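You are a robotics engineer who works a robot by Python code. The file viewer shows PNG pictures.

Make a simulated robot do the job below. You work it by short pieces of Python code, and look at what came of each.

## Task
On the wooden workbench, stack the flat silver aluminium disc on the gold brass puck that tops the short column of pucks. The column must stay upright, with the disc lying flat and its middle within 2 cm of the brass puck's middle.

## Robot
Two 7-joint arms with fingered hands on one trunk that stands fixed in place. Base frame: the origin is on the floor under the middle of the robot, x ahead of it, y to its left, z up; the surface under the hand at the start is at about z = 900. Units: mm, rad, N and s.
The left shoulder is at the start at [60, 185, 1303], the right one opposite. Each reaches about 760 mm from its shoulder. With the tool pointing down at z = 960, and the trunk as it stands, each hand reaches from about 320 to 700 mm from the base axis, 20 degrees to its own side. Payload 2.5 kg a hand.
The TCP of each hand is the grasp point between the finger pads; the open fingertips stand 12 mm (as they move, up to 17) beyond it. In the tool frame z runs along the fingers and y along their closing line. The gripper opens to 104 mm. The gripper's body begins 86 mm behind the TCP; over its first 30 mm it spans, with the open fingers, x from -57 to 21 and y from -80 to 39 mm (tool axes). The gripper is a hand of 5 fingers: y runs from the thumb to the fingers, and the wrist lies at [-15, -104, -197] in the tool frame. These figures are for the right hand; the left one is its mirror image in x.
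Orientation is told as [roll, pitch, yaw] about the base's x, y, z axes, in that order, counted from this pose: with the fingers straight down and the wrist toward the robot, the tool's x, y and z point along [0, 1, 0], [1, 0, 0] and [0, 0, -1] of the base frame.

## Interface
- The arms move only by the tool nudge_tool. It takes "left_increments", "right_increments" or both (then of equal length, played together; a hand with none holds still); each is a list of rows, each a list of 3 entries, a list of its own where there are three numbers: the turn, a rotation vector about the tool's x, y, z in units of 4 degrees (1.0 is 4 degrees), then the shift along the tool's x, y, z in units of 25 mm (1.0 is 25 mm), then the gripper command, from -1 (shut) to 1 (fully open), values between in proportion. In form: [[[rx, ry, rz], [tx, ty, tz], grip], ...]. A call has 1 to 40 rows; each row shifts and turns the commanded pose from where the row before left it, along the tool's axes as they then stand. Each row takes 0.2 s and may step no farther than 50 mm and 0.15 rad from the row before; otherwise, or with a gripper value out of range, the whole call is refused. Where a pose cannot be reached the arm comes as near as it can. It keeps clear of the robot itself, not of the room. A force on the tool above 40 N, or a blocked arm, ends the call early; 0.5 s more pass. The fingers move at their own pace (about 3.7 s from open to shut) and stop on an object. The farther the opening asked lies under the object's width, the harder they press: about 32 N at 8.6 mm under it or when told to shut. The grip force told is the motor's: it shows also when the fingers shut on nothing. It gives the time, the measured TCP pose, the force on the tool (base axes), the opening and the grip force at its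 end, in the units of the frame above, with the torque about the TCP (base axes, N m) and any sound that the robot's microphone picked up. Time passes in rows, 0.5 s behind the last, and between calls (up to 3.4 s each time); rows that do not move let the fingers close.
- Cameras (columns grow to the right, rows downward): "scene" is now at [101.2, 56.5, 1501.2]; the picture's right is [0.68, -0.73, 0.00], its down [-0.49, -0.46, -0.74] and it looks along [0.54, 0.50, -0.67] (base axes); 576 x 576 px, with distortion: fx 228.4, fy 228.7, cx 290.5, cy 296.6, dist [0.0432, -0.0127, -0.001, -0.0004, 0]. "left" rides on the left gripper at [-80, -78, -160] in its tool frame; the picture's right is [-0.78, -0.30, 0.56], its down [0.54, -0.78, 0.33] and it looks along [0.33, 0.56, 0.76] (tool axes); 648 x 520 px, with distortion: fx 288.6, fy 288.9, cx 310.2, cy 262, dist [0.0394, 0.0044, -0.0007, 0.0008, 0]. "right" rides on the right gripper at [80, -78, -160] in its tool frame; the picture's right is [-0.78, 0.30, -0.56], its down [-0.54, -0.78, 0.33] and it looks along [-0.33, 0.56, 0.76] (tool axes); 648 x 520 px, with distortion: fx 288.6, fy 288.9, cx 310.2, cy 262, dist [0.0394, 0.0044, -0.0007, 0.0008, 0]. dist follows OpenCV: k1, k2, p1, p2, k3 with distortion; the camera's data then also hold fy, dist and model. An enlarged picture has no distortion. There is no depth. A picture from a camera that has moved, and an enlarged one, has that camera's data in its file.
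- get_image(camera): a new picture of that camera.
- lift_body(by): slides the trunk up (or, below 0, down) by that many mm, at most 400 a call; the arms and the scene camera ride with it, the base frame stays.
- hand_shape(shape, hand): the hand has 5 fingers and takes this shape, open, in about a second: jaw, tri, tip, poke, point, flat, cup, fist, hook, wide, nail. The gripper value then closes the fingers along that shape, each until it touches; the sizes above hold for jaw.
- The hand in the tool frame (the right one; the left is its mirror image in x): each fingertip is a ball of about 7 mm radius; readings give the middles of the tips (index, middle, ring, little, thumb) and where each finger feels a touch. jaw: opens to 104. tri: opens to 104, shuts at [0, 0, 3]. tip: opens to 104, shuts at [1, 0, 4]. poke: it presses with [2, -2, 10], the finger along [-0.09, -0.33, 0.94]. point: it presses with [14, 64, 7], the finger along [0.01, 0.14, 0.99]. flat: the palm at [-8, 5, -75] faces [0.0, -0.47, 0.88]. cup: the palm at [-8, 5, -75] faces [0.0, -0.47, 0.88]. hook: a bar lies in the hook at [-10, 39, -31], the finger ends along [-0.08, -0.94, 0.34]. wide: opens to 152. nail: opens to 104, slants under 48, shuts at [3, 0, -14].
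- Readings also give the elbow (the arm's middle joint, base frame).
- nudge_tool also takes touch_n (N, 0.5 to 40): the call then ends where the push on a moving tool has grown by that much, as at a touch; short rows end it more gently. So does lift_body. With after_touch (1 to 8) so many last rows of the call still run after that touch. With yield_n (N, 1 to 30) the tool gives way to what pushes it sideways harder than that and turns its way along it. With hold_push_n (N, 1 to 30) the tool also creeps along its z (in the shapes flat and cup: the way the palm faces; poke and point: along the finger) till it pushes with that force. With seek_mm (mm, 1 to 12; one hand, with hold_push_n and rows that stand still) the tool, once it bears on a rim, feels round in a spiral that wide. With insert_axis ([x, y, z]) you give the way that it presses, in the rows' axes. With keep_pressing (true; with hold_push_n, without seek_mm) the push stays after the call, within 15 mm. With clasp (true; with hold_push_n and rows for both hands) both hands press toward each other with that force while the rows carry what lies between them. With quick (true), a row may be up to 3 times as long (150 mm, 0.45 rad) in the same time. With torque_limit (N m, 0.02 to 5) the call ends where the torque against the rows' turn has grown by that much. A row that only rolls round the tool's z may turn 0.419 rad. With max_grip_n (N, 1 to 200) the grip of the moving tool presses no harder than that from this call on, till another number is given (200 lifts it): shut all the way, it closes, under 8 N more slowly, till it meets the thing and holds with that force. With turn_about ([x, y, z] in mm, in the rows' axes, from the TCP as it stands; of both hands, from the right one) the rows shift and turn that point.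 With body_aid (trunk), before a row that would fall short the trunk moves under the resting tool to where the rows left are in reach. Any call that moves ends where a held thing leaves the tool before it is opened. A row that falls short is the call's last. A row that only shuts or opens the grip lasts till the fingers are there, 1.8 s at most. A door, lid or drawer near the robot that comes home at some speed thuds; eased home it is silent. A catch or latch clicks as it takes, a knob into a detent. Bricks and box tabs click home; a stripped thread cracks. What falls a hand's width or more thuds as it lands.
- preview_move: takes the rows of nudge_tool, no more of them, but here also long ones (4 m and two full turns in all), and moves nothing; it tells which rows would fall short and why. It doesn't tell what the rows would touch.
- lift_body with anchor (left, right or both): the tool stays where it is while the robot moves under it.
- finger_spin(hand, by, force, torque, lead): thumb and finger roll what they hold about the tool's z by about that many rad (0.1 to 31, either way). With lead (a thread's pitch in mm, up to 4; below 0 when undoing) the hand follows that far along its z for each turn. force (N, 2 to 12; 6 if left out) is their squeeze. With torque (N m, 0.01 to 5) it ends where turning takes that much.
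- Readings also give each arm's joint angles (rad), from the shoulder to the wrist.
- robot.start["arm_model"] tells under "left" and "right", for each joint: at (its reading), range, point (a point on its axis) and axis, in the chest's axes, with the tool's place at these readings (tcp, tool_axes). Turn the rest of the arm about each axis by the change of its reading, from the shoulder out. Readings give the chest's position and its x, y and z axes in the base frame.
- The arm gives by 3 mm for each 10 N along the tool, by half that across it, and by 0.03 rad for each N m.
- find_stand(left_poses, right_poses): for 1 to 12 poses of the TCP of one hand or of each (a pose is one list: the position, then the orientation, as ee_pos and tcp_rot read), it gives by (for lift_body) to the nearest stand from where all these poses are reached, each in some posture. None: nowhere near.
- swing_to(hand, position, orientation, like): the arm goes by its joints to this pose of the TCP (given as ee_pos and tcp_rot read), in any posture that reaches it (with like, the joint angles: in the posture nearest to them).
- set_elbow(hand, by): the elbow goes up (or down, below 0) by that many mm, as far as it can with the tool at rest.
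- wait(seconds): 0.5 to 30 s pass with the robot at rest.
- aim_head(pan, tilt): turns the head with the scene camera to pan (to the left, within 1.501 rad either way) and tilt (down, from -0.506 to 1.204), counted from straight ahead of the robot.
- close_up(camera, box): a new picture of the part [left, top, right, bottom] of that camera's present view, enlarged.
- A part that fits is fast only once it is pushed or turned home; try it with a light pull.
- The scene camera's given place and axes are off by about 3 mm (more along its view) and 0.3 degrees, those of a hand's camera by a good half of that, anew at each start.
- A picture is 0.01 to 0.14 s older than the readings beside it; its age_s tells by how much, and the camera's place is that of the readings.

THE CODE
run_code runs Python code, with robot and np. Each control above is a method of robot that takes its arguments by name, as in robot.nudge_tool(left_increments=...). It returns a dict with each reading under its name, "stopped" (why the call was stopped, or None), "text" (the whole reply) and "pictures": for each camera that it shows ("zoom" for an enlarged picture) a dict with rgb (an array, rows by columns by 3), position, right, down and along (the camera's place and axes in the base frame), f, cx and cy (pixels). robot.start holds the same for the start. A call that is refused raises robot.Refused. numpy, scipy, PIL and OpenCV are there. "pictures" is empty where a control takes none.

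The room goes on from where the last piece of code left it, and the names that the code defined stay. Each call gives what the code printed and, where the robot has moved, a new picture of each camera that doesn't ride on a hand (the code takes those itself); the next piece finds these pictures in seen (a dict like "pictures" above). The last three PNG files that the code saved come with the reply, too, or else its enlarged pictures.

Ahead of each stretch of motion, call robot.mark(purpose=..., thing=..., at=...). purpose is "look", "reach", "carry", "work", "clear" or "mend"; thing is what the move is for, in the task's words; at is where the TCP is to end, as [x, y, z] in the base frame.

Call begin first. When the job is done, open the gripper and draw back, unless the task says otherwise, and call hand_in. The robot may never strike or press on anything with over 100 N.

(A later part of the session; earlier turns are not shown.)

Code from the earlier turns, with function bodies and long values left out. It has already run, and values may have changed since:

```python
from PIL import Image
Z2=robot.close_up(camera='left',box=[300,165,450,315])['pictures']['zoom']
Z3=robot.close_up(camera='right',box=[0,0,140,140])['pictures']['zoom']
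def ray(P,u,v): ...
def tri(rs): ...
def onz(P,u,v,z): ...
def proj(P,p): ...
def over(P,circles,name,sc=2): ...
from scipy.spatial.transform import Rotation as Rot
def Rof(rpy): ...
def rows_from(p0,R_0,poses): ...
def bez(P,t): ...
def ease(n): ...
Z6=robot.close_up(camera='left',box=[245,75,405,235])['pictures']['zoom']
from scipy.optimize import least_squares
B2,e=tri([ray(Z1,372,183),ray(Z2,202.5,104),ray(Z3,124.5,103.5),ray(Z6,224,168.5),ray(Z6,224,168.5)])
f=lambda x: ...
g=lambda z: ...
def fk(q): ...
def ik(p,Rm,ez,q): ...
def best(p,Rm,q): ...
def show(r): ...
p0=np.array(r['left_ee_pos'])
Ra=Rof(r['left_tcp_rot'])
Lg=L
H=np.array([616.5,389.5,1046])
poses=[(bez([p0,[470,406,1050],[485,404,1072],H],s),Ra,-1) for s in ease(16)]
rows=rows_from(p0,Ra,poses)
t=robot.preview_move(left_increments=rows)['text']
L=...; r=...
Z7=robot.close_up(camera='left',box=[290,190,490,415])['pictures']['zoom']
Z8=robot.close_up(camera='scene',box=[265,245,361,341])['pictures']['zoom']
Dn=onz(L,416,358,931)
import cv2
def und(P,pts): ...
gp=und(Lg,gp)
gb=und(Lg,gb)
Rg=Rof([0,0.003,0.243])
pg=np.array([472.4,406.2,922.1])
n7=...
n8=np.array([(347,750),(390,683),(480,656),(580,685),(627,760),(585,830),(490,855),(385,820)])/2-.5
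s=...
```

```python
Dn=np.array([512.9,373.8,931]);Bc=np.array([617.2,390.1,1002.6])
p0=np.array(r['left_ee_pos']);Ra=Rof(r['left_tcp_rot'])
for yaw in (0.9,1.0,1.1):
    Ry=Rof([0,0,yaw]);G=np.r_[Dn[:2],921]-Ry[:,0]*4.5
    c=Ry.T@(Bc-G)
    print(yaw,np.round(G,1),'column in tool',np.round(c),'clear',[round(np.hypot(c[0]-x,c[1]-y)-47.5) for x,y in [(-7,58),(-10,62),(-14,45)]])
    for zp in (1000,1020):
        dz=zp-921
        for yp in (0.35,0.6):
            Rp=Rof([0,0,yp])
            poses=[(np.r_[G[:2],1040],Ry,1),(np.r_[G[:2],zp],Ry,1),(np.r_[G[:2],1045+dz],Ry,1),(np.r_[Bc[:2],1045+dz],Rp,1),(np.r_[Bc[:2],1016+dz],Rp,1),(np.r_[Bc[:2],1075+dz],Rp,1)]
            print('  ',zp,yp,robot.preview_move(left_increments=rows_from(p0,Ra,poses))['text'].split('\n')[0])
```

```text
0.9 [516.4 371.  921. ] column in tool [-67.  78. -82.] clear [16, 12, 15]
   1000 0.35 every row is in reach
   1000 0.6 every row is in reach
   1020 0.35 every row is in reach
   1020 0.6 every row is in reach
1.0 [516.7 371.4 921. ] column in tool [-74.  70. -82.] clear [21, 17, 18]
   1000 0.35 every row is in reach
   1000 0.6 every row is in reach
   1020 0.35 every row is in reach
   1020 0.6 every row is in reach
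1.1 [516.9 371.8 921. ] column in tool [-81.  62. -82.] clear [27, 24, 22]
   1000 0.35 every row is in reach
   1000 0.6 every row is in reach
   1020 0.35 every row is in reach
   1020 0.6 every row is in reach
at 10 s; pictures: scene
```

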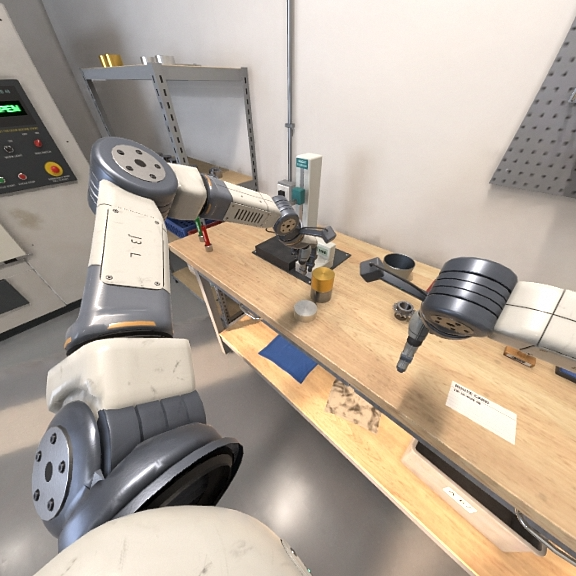

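```python
RG=Rof([0,0,1.0]);G=np.r_[Dn[:2],921]-RG[:,0]*4.5
robot.mark(purpose='mend',thing='flat silver aluminium disc',at=G.tolist())
r=robot.hand_shape(shape='jaw',hand='left');show(r)
p0=np.array(r['left_ee_pos']);Ra=Rof(r['left_tcp_rot'])
rv=Rot.from_matrix(Ra.T@RG).as_rotvec()
poses=[(bez([p0,np.r_[G[:2],1050],np.r_[G[:2],1008]],s),Ra@Rot.from_rotvec(rv*s).as_matrix(),1) for s in ease(8)]
r=robot.nudge_tool(left_increments=rows_from(p0,Ra,poses));show(r)
L=robot.get_image(camera='left')['pictures']['left'];Image.fromarray(L['rgb']).save('l.png')
u,v=proj(L,Dn)
Z9=robot.close_up(camera='left',box=[int(u-70),int(v-60),int(u+80),int(v+60)])['pictures']['zoom']
over(Z9,[(Dn,37,'red'),(Dn,.2,'red'),((Dn[0],Dn[1],902),37,'blue')],'o1.png')
```

```text
stopped None
time_s 11.2
left_ee_pos [533.4, 397.9, 1055.5]
left_tcp_rot [-0.001, 0.003, 0.243]
left_wrist_force [-0.1, -0.4, 0.9]
left_torque [0.04, 0.01, -0.01]
left_finger_gap 96.8
left_grip_force 0.2
left_fingertips [[-7.1, 56.9, 3.4], [10.9, 54.0, 6.1], [27.5, 51.3, 0.9], [43.8, 47.7, -14.5], [0.1, -55.0, 3.2]]
left_joint angles [-0.784, 2.199, 0.339, 1.463, 1.698, -0.555, 0.649]
chest position [-0.6, 0.2, 1252.8]
[]
stopped None
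time_s 13.3
left_ee_pos [515.8, 371.7, 1007.9]
left_tcp_rot [0.001, -0.003, 0.997]
left_wrist_force [-0.4, 0.2, 0.6]
left_torque [-0.01, 0.02, 0.01]
left_finger_gap 96.9
left_grip_force 0.1
left_fingertips [[-5.3, 56.8, 3.0], [11.3, 58.8, 3.7], [28.1, 60.2, 0.8], [43.0, 57.1, -19.3], [0.2, -59.0, 1.4]]
left_joint angles [-0.981, 2.414, 0.431, 1.564, 1.318, -0.974, 1.873]
chest position [0.7, 1.8, 1251.6]
["left joints allow a turn about the tool's z of: [0.873, -0.524]"]
at 14 s; pictures: scene, l.png, o1.png
```

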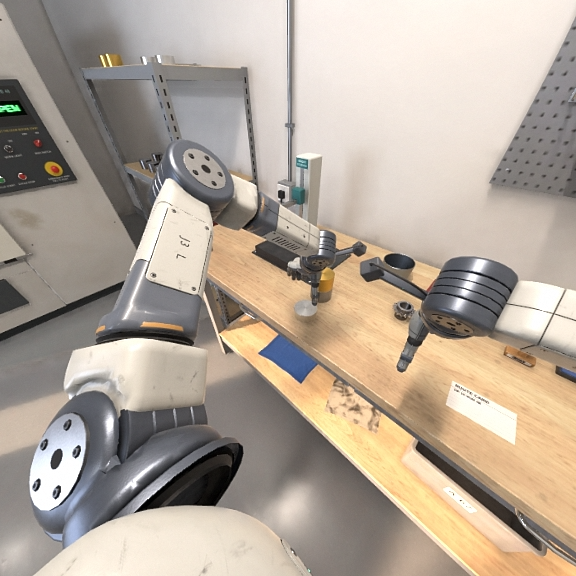

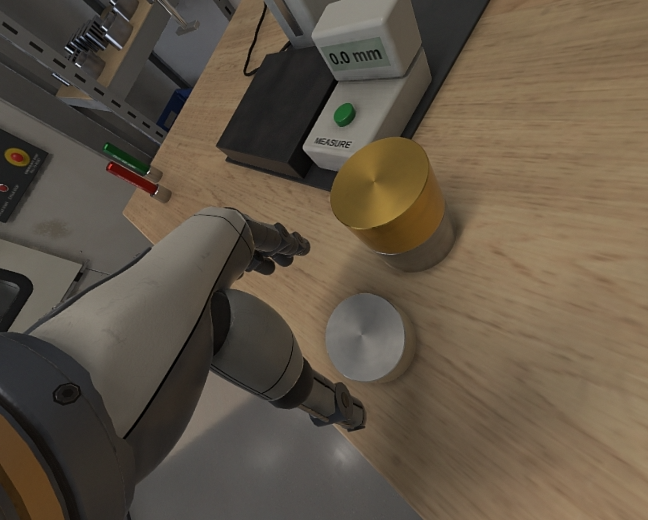

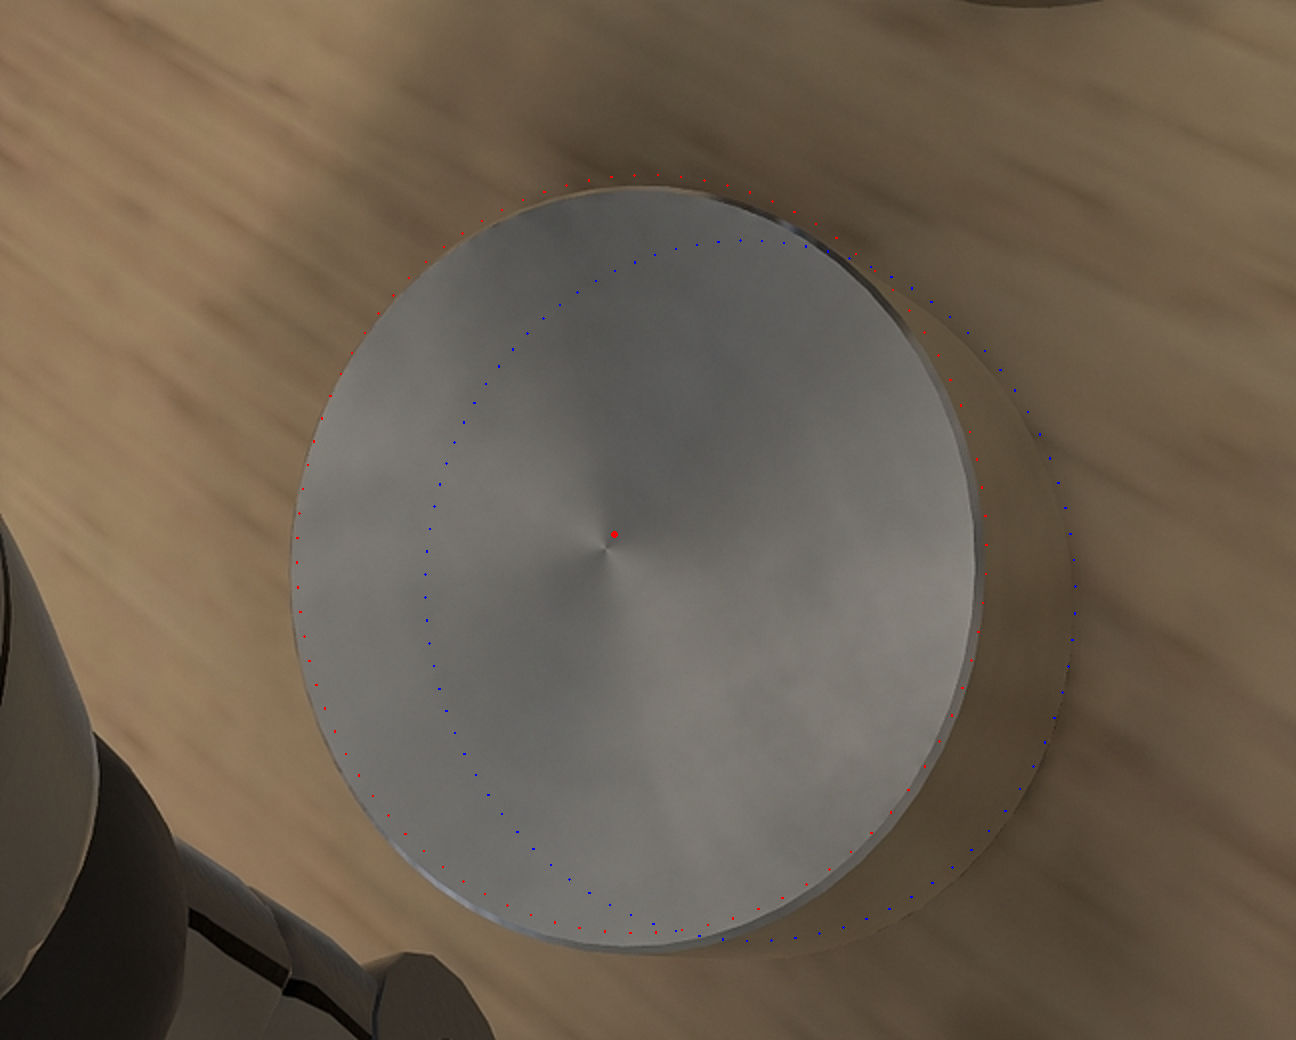

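```python
print(tri([ray(Z7,766/2-.5,769/2-.5),ray(Z9,606/2-.5,548/2-.5)]))
Dn=onz(Z9,606/2-.5,548/2-.5,931);print(Dn, RG.T@(Dn-np.array(r['left_ee_pos'])))
G=np.r_[Dn[:2],920]-RG[:,0]*4.5
r=robot.lift_body(by=-88);show(r)
if r['stopped'] is None and np.linalg.norm(r['left_wrist_force'])<3:
    p0=np.array(r['left_ee_pos']);Ra=Rof(r['left_tcp_rot'])
    print('offset',Ra.T@(G-p0))
    z=[0,0,0]
    r=robot.nudge_tool(left_increments=[[z,z,-0.05],[z,z,-0.05]],max_grip_n=30);show(r)
L=robot.get_image(camera='left')['pictures']['left'];Image.fromarray(L['rgb']).save('l.png')
Zg=robot.close_up(camera='left',box=[220,210,440,410])['pictures']['zoom'];Image.fromarray(Zg['rgb']).save('g.png')
Image.fromarray(robot.close_up(camera='scene',box=[260,230,360,330])['pictures']['zoom']['rgb']).save('z.png')
```

```text
(array([512.0468865 , 372.63271862, 934.6425754 ]), [0.5072241352935049, 0.5072241352936531])
[511.31546047 373.90597318 931.        ] [ 4.9655023  -0.56674462 76.9       ]
stopped None
time_s 17.5
left_ee_pos [516.8, 372.4, 921.3]
left_tcp_rot [0.001, -0.003, 0.997]
left_wrist_force [-0.2, -1.7, 0.1]
left_torque [0.01, 0.0, -0.01]
left_finger_gap 96.9
left_grip_force 0.1
left_fingertips [[-5.3, 56.8, 3.0], [11.3, 58.8, 3.7], [28.1, 60.2, 0.8], [43.0, 57.1, -19.3], [0.2, -59.0, 1.4]]
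left_joint angles [-0.983, 2.409, 0.435, 1.564, 1.314, -0.974, 1.871]
chest position [0.3, 0.7, 1164.8]
[]
offset [ 0.92237391 -1.70274762  1.29582061]
stopped None
time_s 19.1
left_ee_pos [515.8, 373.3, 920.3]
left_tcp_rot [-0.001, -0.003, 0.994]
left_wrist_force [0.1, 0.2, -0.2]
left_torque [-0.06, 0.01, 0.01]
left_finger_gap 60.2
left_grip_force 29.4
left_fingertips [[-6.4, 43.3, 4.0], [12.9, 44.7, 3.6], [28.1, 38.4, -0.1], [41.9, 38.6, -11.6], [-0.8, -37.9, 3.0]]
left_joint angles [-0.984, 2.409, 0.435, 1.562, 1.314, -0.972, 1.871]
chest position [0.4, 0.9, 1164.8]
['left_mean force: [-0.11, 0.01, -0.24]', 'left_touch: [[-5.5, 39.9, 4.7], [11.3, 39.5, 3.9], [24.1, 34.1, -0.5], -, [0.2, -34.5, 3.7]]', "left joints allow a turn about the tool's z of: [0.873, -0.524]"]
at 19 s; pictures: scene, l.png, g.png, z.png
```

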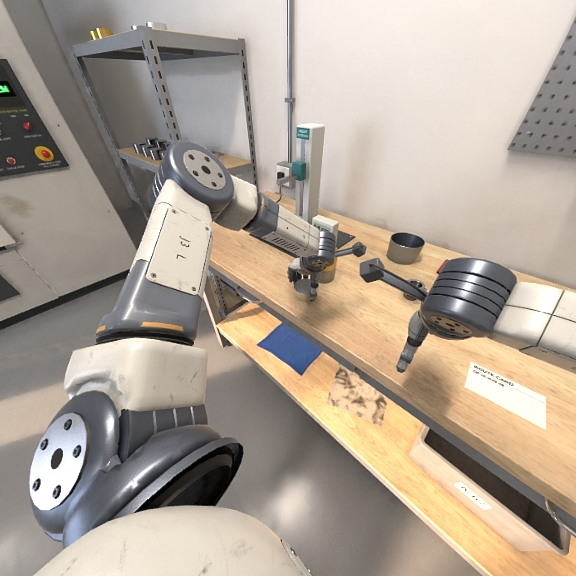

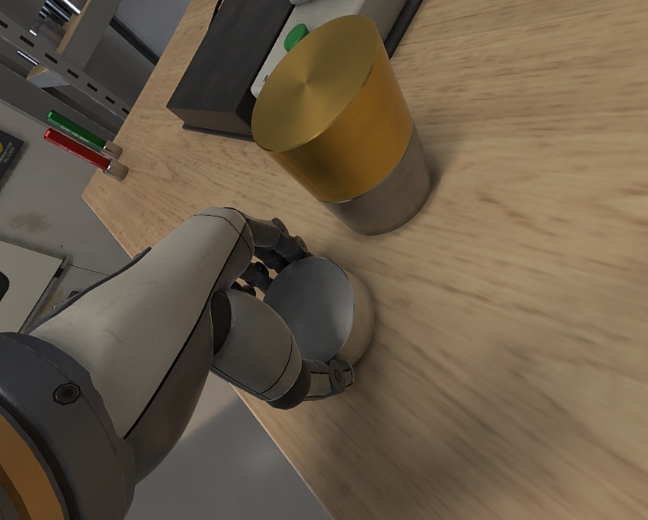

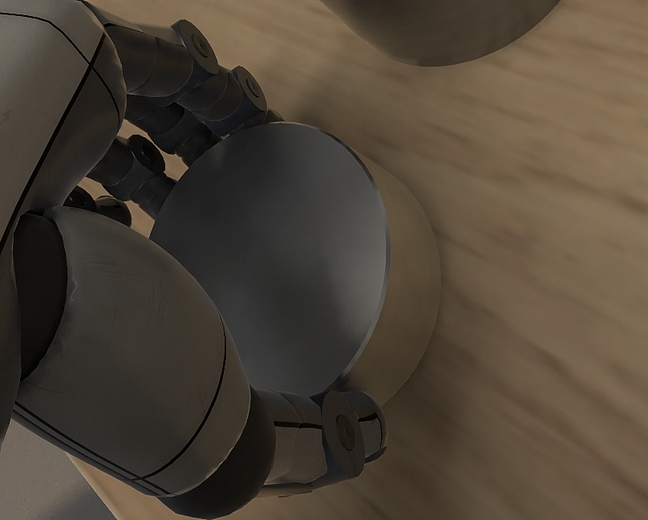

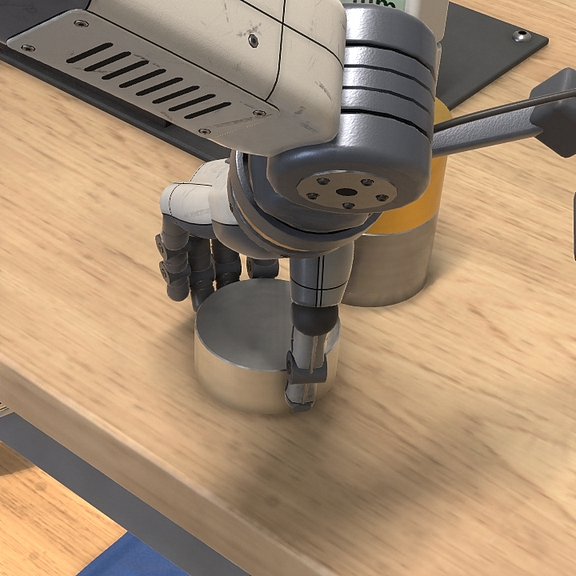

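```python
robot.mark(purpose='carry',thing='flat silver aluminium disc',at=[617,385,1021])
z=[0,0,0];GR=-0.05
zgrasp=r['left_ee_pos'][2]
r=robot.nudge_tool(left_increments=[[z,[0,0,-d/25],GR] for d in (2,3,4,4,3)]);show(r)
Zg2=robot.close_up(camera='left',box=[220,210,440,410])['pictures']['zoom'];Image.fromarray(Zg2['rgb']).save('g.png')
Image.fromarray(robot.close_up(camera='scene',box=[260,230,360,330])['pictures']['zoom']['rgb']).save('z.png')
```

```text
stopped None
time_s 20.4
left_ee_pos [516.4, 372.1, 935.1]
left_tcp_rot [-0.001, 0.0, 0.997]
left_wrist_force [0.0, 0.5, -3.9]
left_torque [-0.01, 0.03, -0.01]
left_finger_gap 59.5
left_grip_force 29.3
left_fingertips [[-6.4, 43.3, 4.0], [12.0, 43.5, 4.3], [28.1, 38.4, -0.1], [41.9, 38.6, -11.6], [-0.8, -37.9, 3.0]]
left_joint angles [-0.941, 2.402, 0.438, 1.574, 1.34, -0.998, 1.838]
chest position [0.5, 1.0, 1164.8]
['left_touch: [[-4.5, 39.7, 3.1], [11.4, 39.6, 4.6], [24.8, 33.7, -0.1], -, [0.6, -34.1, 3.1]]', "left joints allow a turn about the tool's z of: [0.873, -0.524]"]
at 20 s; pictures: scene, g.png, z.png
```

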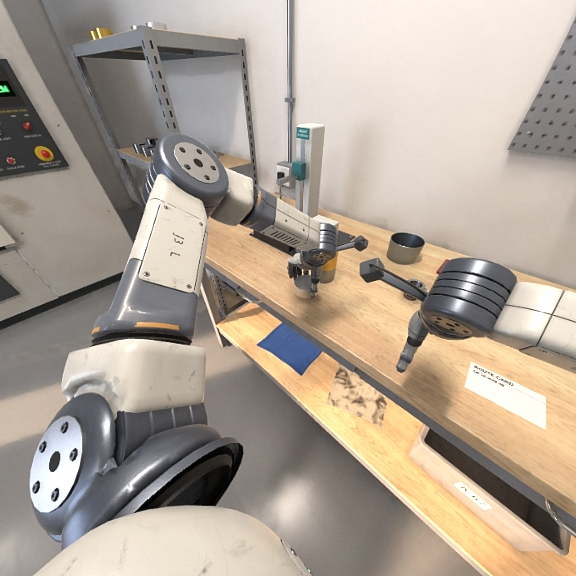

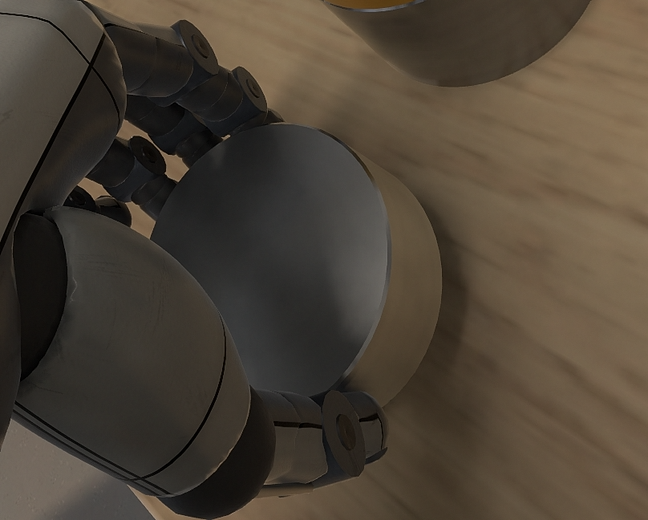

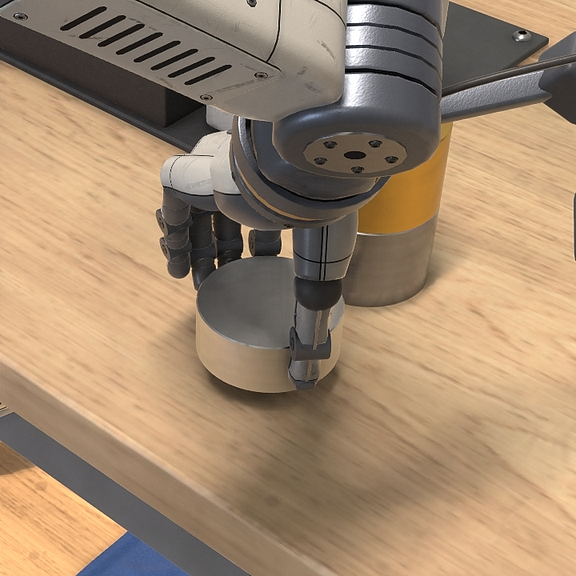

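```python
p0=np.array(r['left_ee_pos']);Ra=Rof(r['left_tcp_rot'])
off=np.array([4.5,2.5,0])
RP=Rof([0,0,0.55]);H=np.r_[Bc[:2],1036]-RP@off
rv=Rot.from_matrix(Ra.T@RP).as_rotvec()
def sm(s,a,b): 
    t=np.clip((s-a)/(b-a),0,1);return 3*t*t-2*t**3
poses=[(bez([p0,[508,371,1010],[505,371,1060],[560,378,1058],H],s),Ra@Rot.from_rotvec(rv*sm(s,0.25,1)).as_matrix(),GR) for s in ease(20)]
for p,Rm,_ in poses:
    dgap=np.linalg.norm((p+Rm@off)[:2]-Bc[:2])-75;fg=np.linalg.norm((p+Rm@[-6.4,44,0])[:2]-Bc[:2])-37.5-9
    print(np.round(p),round(dgap),round(fg),round(p[2]-1021))
    assert min(dgap,fg)>15 or p[2]-1021>12
rows=rows_from(p0,Ra,poses)
t=robot.preview_move(left_increments=rows+[[z,[0,0,0.8],GR],[z,[0,0,-2.4],GR]])['text'];print(t)
if t.startswith('every row'):
    robot.mark(purpose='carry',thing='flat silver aluminium disc',at=[float(H[0]),float(H[1]),1021])
    r=robot.nudge_tool(left_increments=rows);show(r)
    L=robot.get_image(camera='left')['pictures']['left']
    Zg3=robot.close_up(camera='left',box=[220,210,440,410])['pictures']['zoom']
    pc=np.array(r['left_ee_pos']);Rc=Rof(r['left_tcp_rot'])
    over(Zg3,[(Bc,37,'red'),(pc+Rc@(off+[0,0,-11]),37,'cyan'),(pc+Rc@(off+[0,0,18]),37,'blue')],'g.png')
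    S=robot.get_image(camera='scene')['pictures']['scene'];u,v=proj(S,Bc)
    Zs=robot.close_up(camera='scene',box=[int(u-48),int(v-48),int(u+48),int(v+48)])['pictures']['zoom'];Image.fromarray(Zs['rgb']).save('z.png')
```

```text
[516. 372. 940.] 30 27 -81
[515. 372. 949.] 31 28 -72
[514. 372. 959.] 32 29 -62
[513. 372. 971.] 32 30 -50
[513. 372. 984.] 33 30 -37
[513. 372. 996.] 33 30 -25
[ 514.  372. 1009.] 31 29 -12
[ 517.  372. 1020.] 29 25 -1
[ 521.  373. 1030.] 24 20 9
[ 527.  374. 1038.] 18 12 17
[ 535.  375. 1043.] 9 3 22
[ 545.  376. 1047.] 0 -8 26
[ 555.  377. 1049.] -11 -20 28
[ 566.  379. 1049.] -23 -31 28
[ 578.  380. 1047.] -35 -36 26
[ 589.  381. 1045.] -46 -31 24
[ 599.  383. 1042.] -56 -22 21
[ 607.  384. 1040.] -64 -14 19
[ 613.  384. 1038.] -71 -8 17
[ 617.  385. 1036.] -75 -4 15
every row is in reach
left fingertips at the last pose, as now bent (base frame): [[659.0, 403.0, 1073.0], [649.0, 419.0, 1073.0], [636.0, 429.0, 1077.0], [629.0, 441.0, 1089.0], [586.0, 364.0, 1074.0]]
stopped None
time_s 24.9
left_ee_pos [617.1, 384.3, 1037.8]
left_tcp_rot [0.003, 0.002, 0.549]
left_wrist_force [0.1, 0.0, -3.7]
left_torque [0.01, 0.01, -0.01]
left_finger_gap 59.5
left_grip_force 30.0
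left_fingertips [[-5.3, 43.1, 4.9], [12.0, 43.5, 4.3], [28.1, 38.4, -0.1], [41.9, 38.6, -11.6], [-0.3, -38.4, 3.5]]
left_joint angles [-1.063, 2.485, 0.716, 0.925, 1.763, -0.925, 0.775]
chest position [0.6, 1.0, 1164.8]
['left_touch: [[-5.3, 39.5, 4.4], [11.4, 39.3, 3.5], [24.8, 33.6, 0.0], -, [-0.2, -33.3, 3.0]]', "left joints allow a turn about the tool's z of: [0.524, -0.349]"]
at 25 s; pictures: scene, g.png, z.png
```

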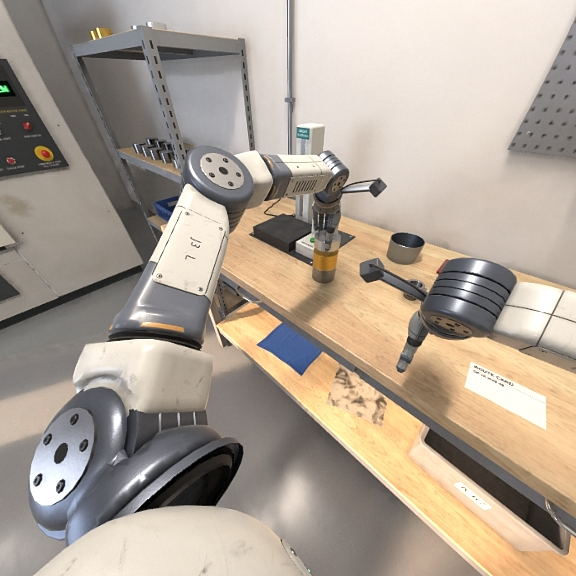

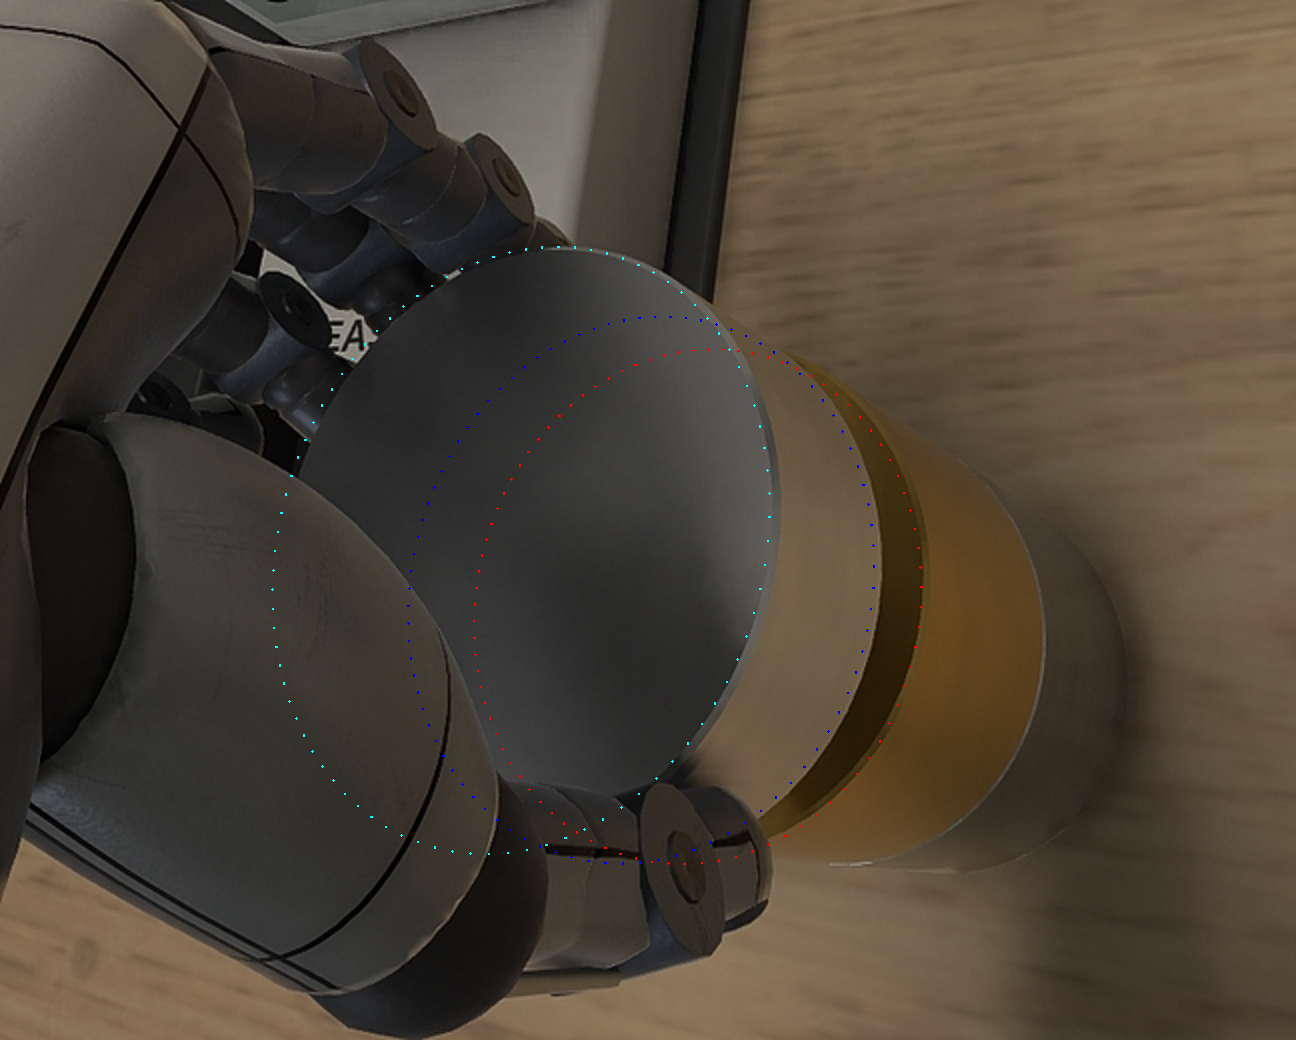

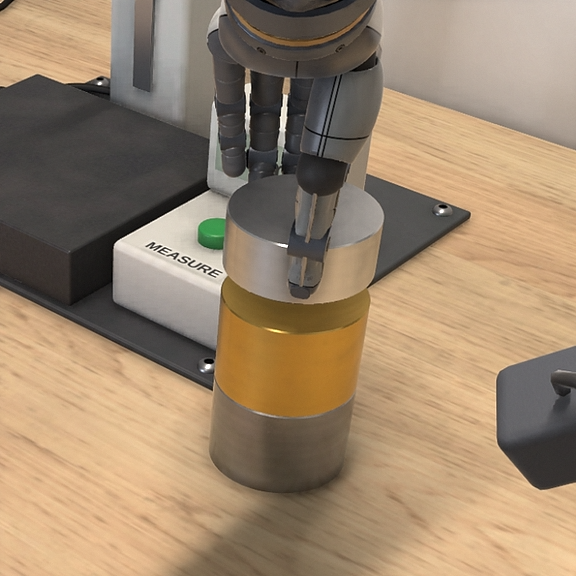

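```python
rows=[[z,[0.5/25,0,5/25],GR],[z,[0.5/25,0,4/25],GR],[z,[0,0,3/25],GR],[z,[0,0,2/25],GR]]+[[z,[0,0,1/25],GR]]*8
r=robot.nudge_tool(left_increments=rows,touch_n=3);show(r)
Zs=robot.close_up(camera='scene',box=[int(u-48),int(v-48),int(u+48),int(v+48)])['pictures']['zoom'];Image.fromarray(Zs['rgb']).save('z.png')
Image.fromarray(robot.close_up(camera='left',box=[220,210,440,410])['pictures']['zoom']['rgb']).save('g.png')
```

```text
stopped stopped in row 10 (left hand): the force on the tool changed by as much as was asked; the commanded pose now lies on the row's line, as far along as the tool got
time_s 27.5
left_ee_pos [617.1, 386.1, 1020.9]
left_tcp_rot [0.005, 0.0, 0.552]
left_wrist_force [-0.3, 0.1, -1.7]
left_torque [0.04, -0.07, 0.04]
left_finger_gap 59.4
left_grip_force 29.7
left_fingertips [[-5.3, 43.1, 4.9], [11.0, 44.5, 3.7], [28.1, 38.4, -0.1], [41.9, 38.6, -11.6], [-0.3, -38.4, 3.5]]
left_joint angles [-1.089, 2.477, 0.703, 0.944, 1.745, -0.887, 0.805]
chest position [0.4, 0.9, 1164.8]
['left_touch: [[-5.1, 38.9, 4.0], [10.1, 39.9, 4.1], [24.6, 34.7, -0.4], -, [0.7, -34.4, 2.8]]', "left joints allow a turn about the tool's z of: [0.524, -0.175]", "stopped in row 10 (left hand): the force on the tool changed by as much as was asked; the commanded pose now lies on the row's line, as far along as the tool got"]
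at 27 s; pictures: scene, z.png, g.png
```

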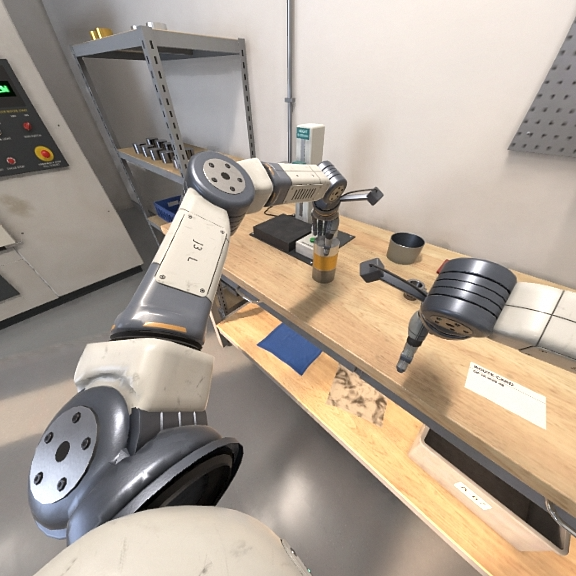

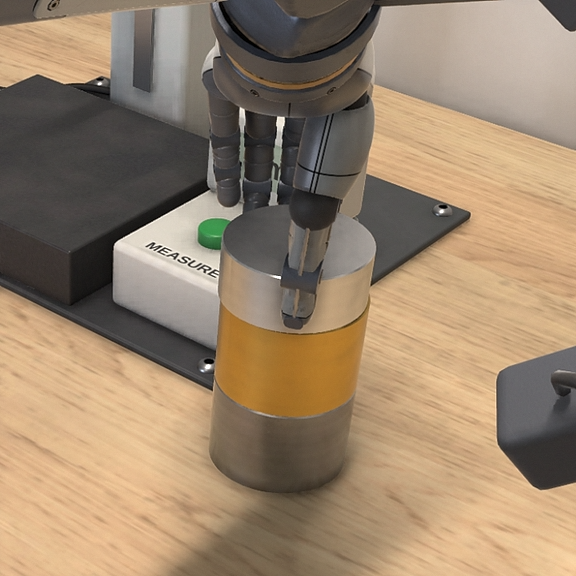

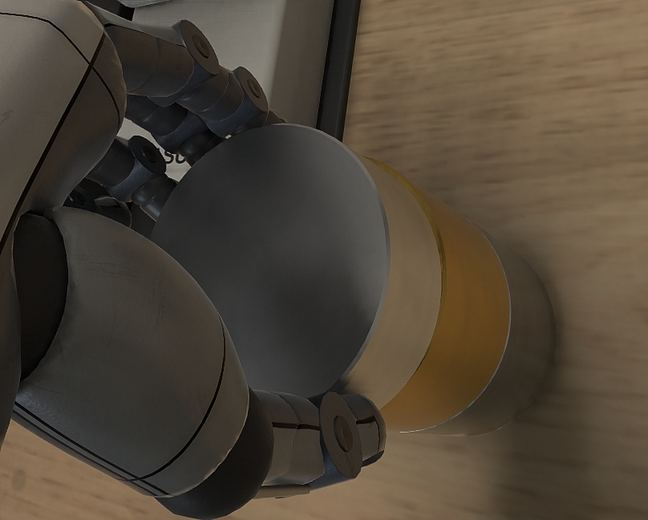

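```python
E=np.array([520,375,1100.])
robot.mark(purpose='clear',thing='flat silver aluminium disc',at=E.tolist())
r=robot.nudge_tool(left_increments=[[z,z,1]]);show(r)
p0=np.array(r['left_ee_pos']);Ra=Rof(r['left_tcp_rot'])
poses=[(bez([p0,p0+[0,0,50],p0+[-5,0,80],E],s),Ra,1) for s in ease(10)]
print([np.round(p).tolist() for p,_,_ in poses])
rows=rows_from(p0,Ra,poses)
t=robot.preview_move(left_increments=rows)['text'];print(t)
if t.startswith('every row') and r['left_finger_gap']>88 and r['stopped'] is None:
    r=robot.nudge_tool(left_increments=rows);show(r)
    L=robot.get_image(camera='left')['pictures']['left'];a,b=proj(L,Bc)
    Zf=robot.close_up(camera='left',box=[int(a-75),int(b-65),int(a+85),int(b+75)])['pictures']['zoom']
    over(Zf,[(Bc+[0,0,29],37,'red'),(Bc+[0,0,29],.2,'red')],'g.png')
    Zs=robot.close_up(camera='scene',box=[int(u-48),int(v-48),int(u+48),int(v+48)])['pictures']['zoom'];Image.fromarray(Zs['rgb']).save('z.png')
```

```text
stopped None
time_s 28.9
left_ee_pos [616.7, 385.7, 1020.9]
left_tcp_rot [0.005, 0.0, 0.552]
left_wrist_force [-0.6, 0.1, 0.0]
left_torque [-0.01, 0.02, 0.02]
left_finger_gap 100.8
left_grip_force 0.0
left_fingertips [[-6.4, 55.8, 3.9], [11.2, 58.3, 4.4], [27.9, 60.2, 0.0], [41.8, 54.9, -17.4], [-0.4, -59.2, 2.0]]
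left_joint angles [-1.087, 2.477, 0.703, 0.946, 1.745, -0.887, 0.806]
chest position [0.3, 0.8, 1164.8]
['left_mean force: [0.03, -0.06, -0.43]', "left joints allow a turn about the tool's z of: [0.524, -0.175]"]
[[617.0, 386.0, 1028.0], [616.0, 386.0, 1039.0], [615.0, 386.0, 1053.0], [611.0, 385.0, 1067.0], [603.0, 384.0, 1080.0], [590.0, 383.0, 1089.0], [572.0, 381.0, 1096.0], [551.0, 379.0, 1099.0], [532.0, 376.0, 1100.0], [520.0, 375.0, 1100.0]]
every row is in reach
left fingertips at the last pose, as now bent (base frame): [[571.0, 400.0, 1095.0], [565.0, 416.0, 1095.0], [557.0, 431.0, 1099.0], [545.0, 440.0, 1117.0], [470.0, 345.0, 1097.0]]
stopped None
time_s 31.4
left_ee_pos [521.0, 374.7, 1098.1]
left_tcp_rot [0.005, -0.002, 0.552]
left_wrist_force [-0.7, -0.1, -0.2]
left_torque [-0.03, 0.02, -0.02]
left_finger_gap 100.8
left_grip_force 0.0
left_fingertips [[-5.9, 59.1, 3.0], [11.2, 58.3, 4.4], [27.9, 60.2, 0.0], [42.1, 54.3, -18.3], [0.0, -60.0, 2.5]]
left_joint angles [-0.581, 2.231, 0.586, 1.508, 1.585, -1.108, 0.986]
chest position [0.4, 0.8, 1164.8]
["left joints allow a turn about the tool's z of: [1.571, -1.222]"]
at 31 s; pictures: scene, g.png, z.png
```

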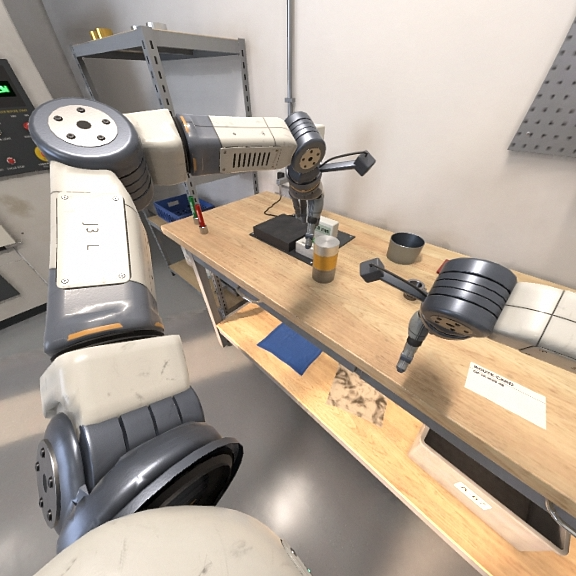

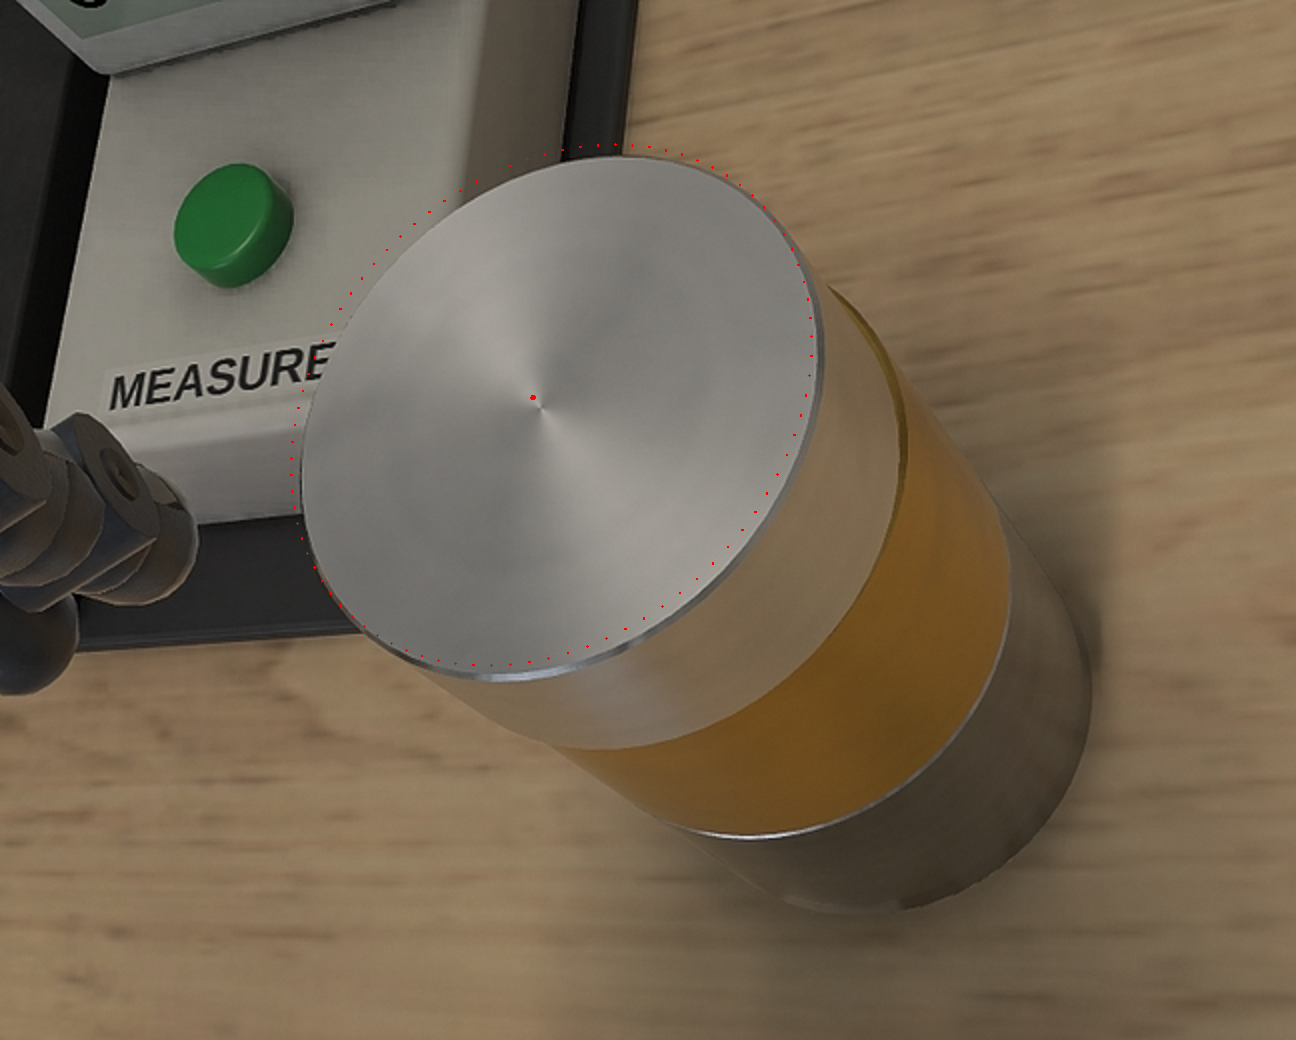

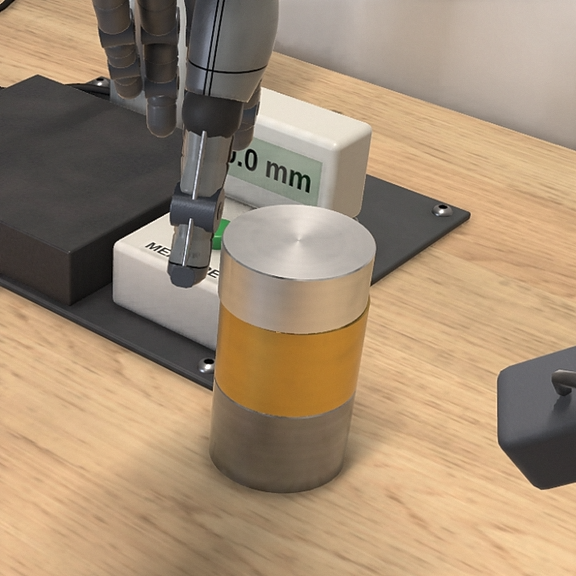

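Request:
hand_in()

```text
Handed in.
```

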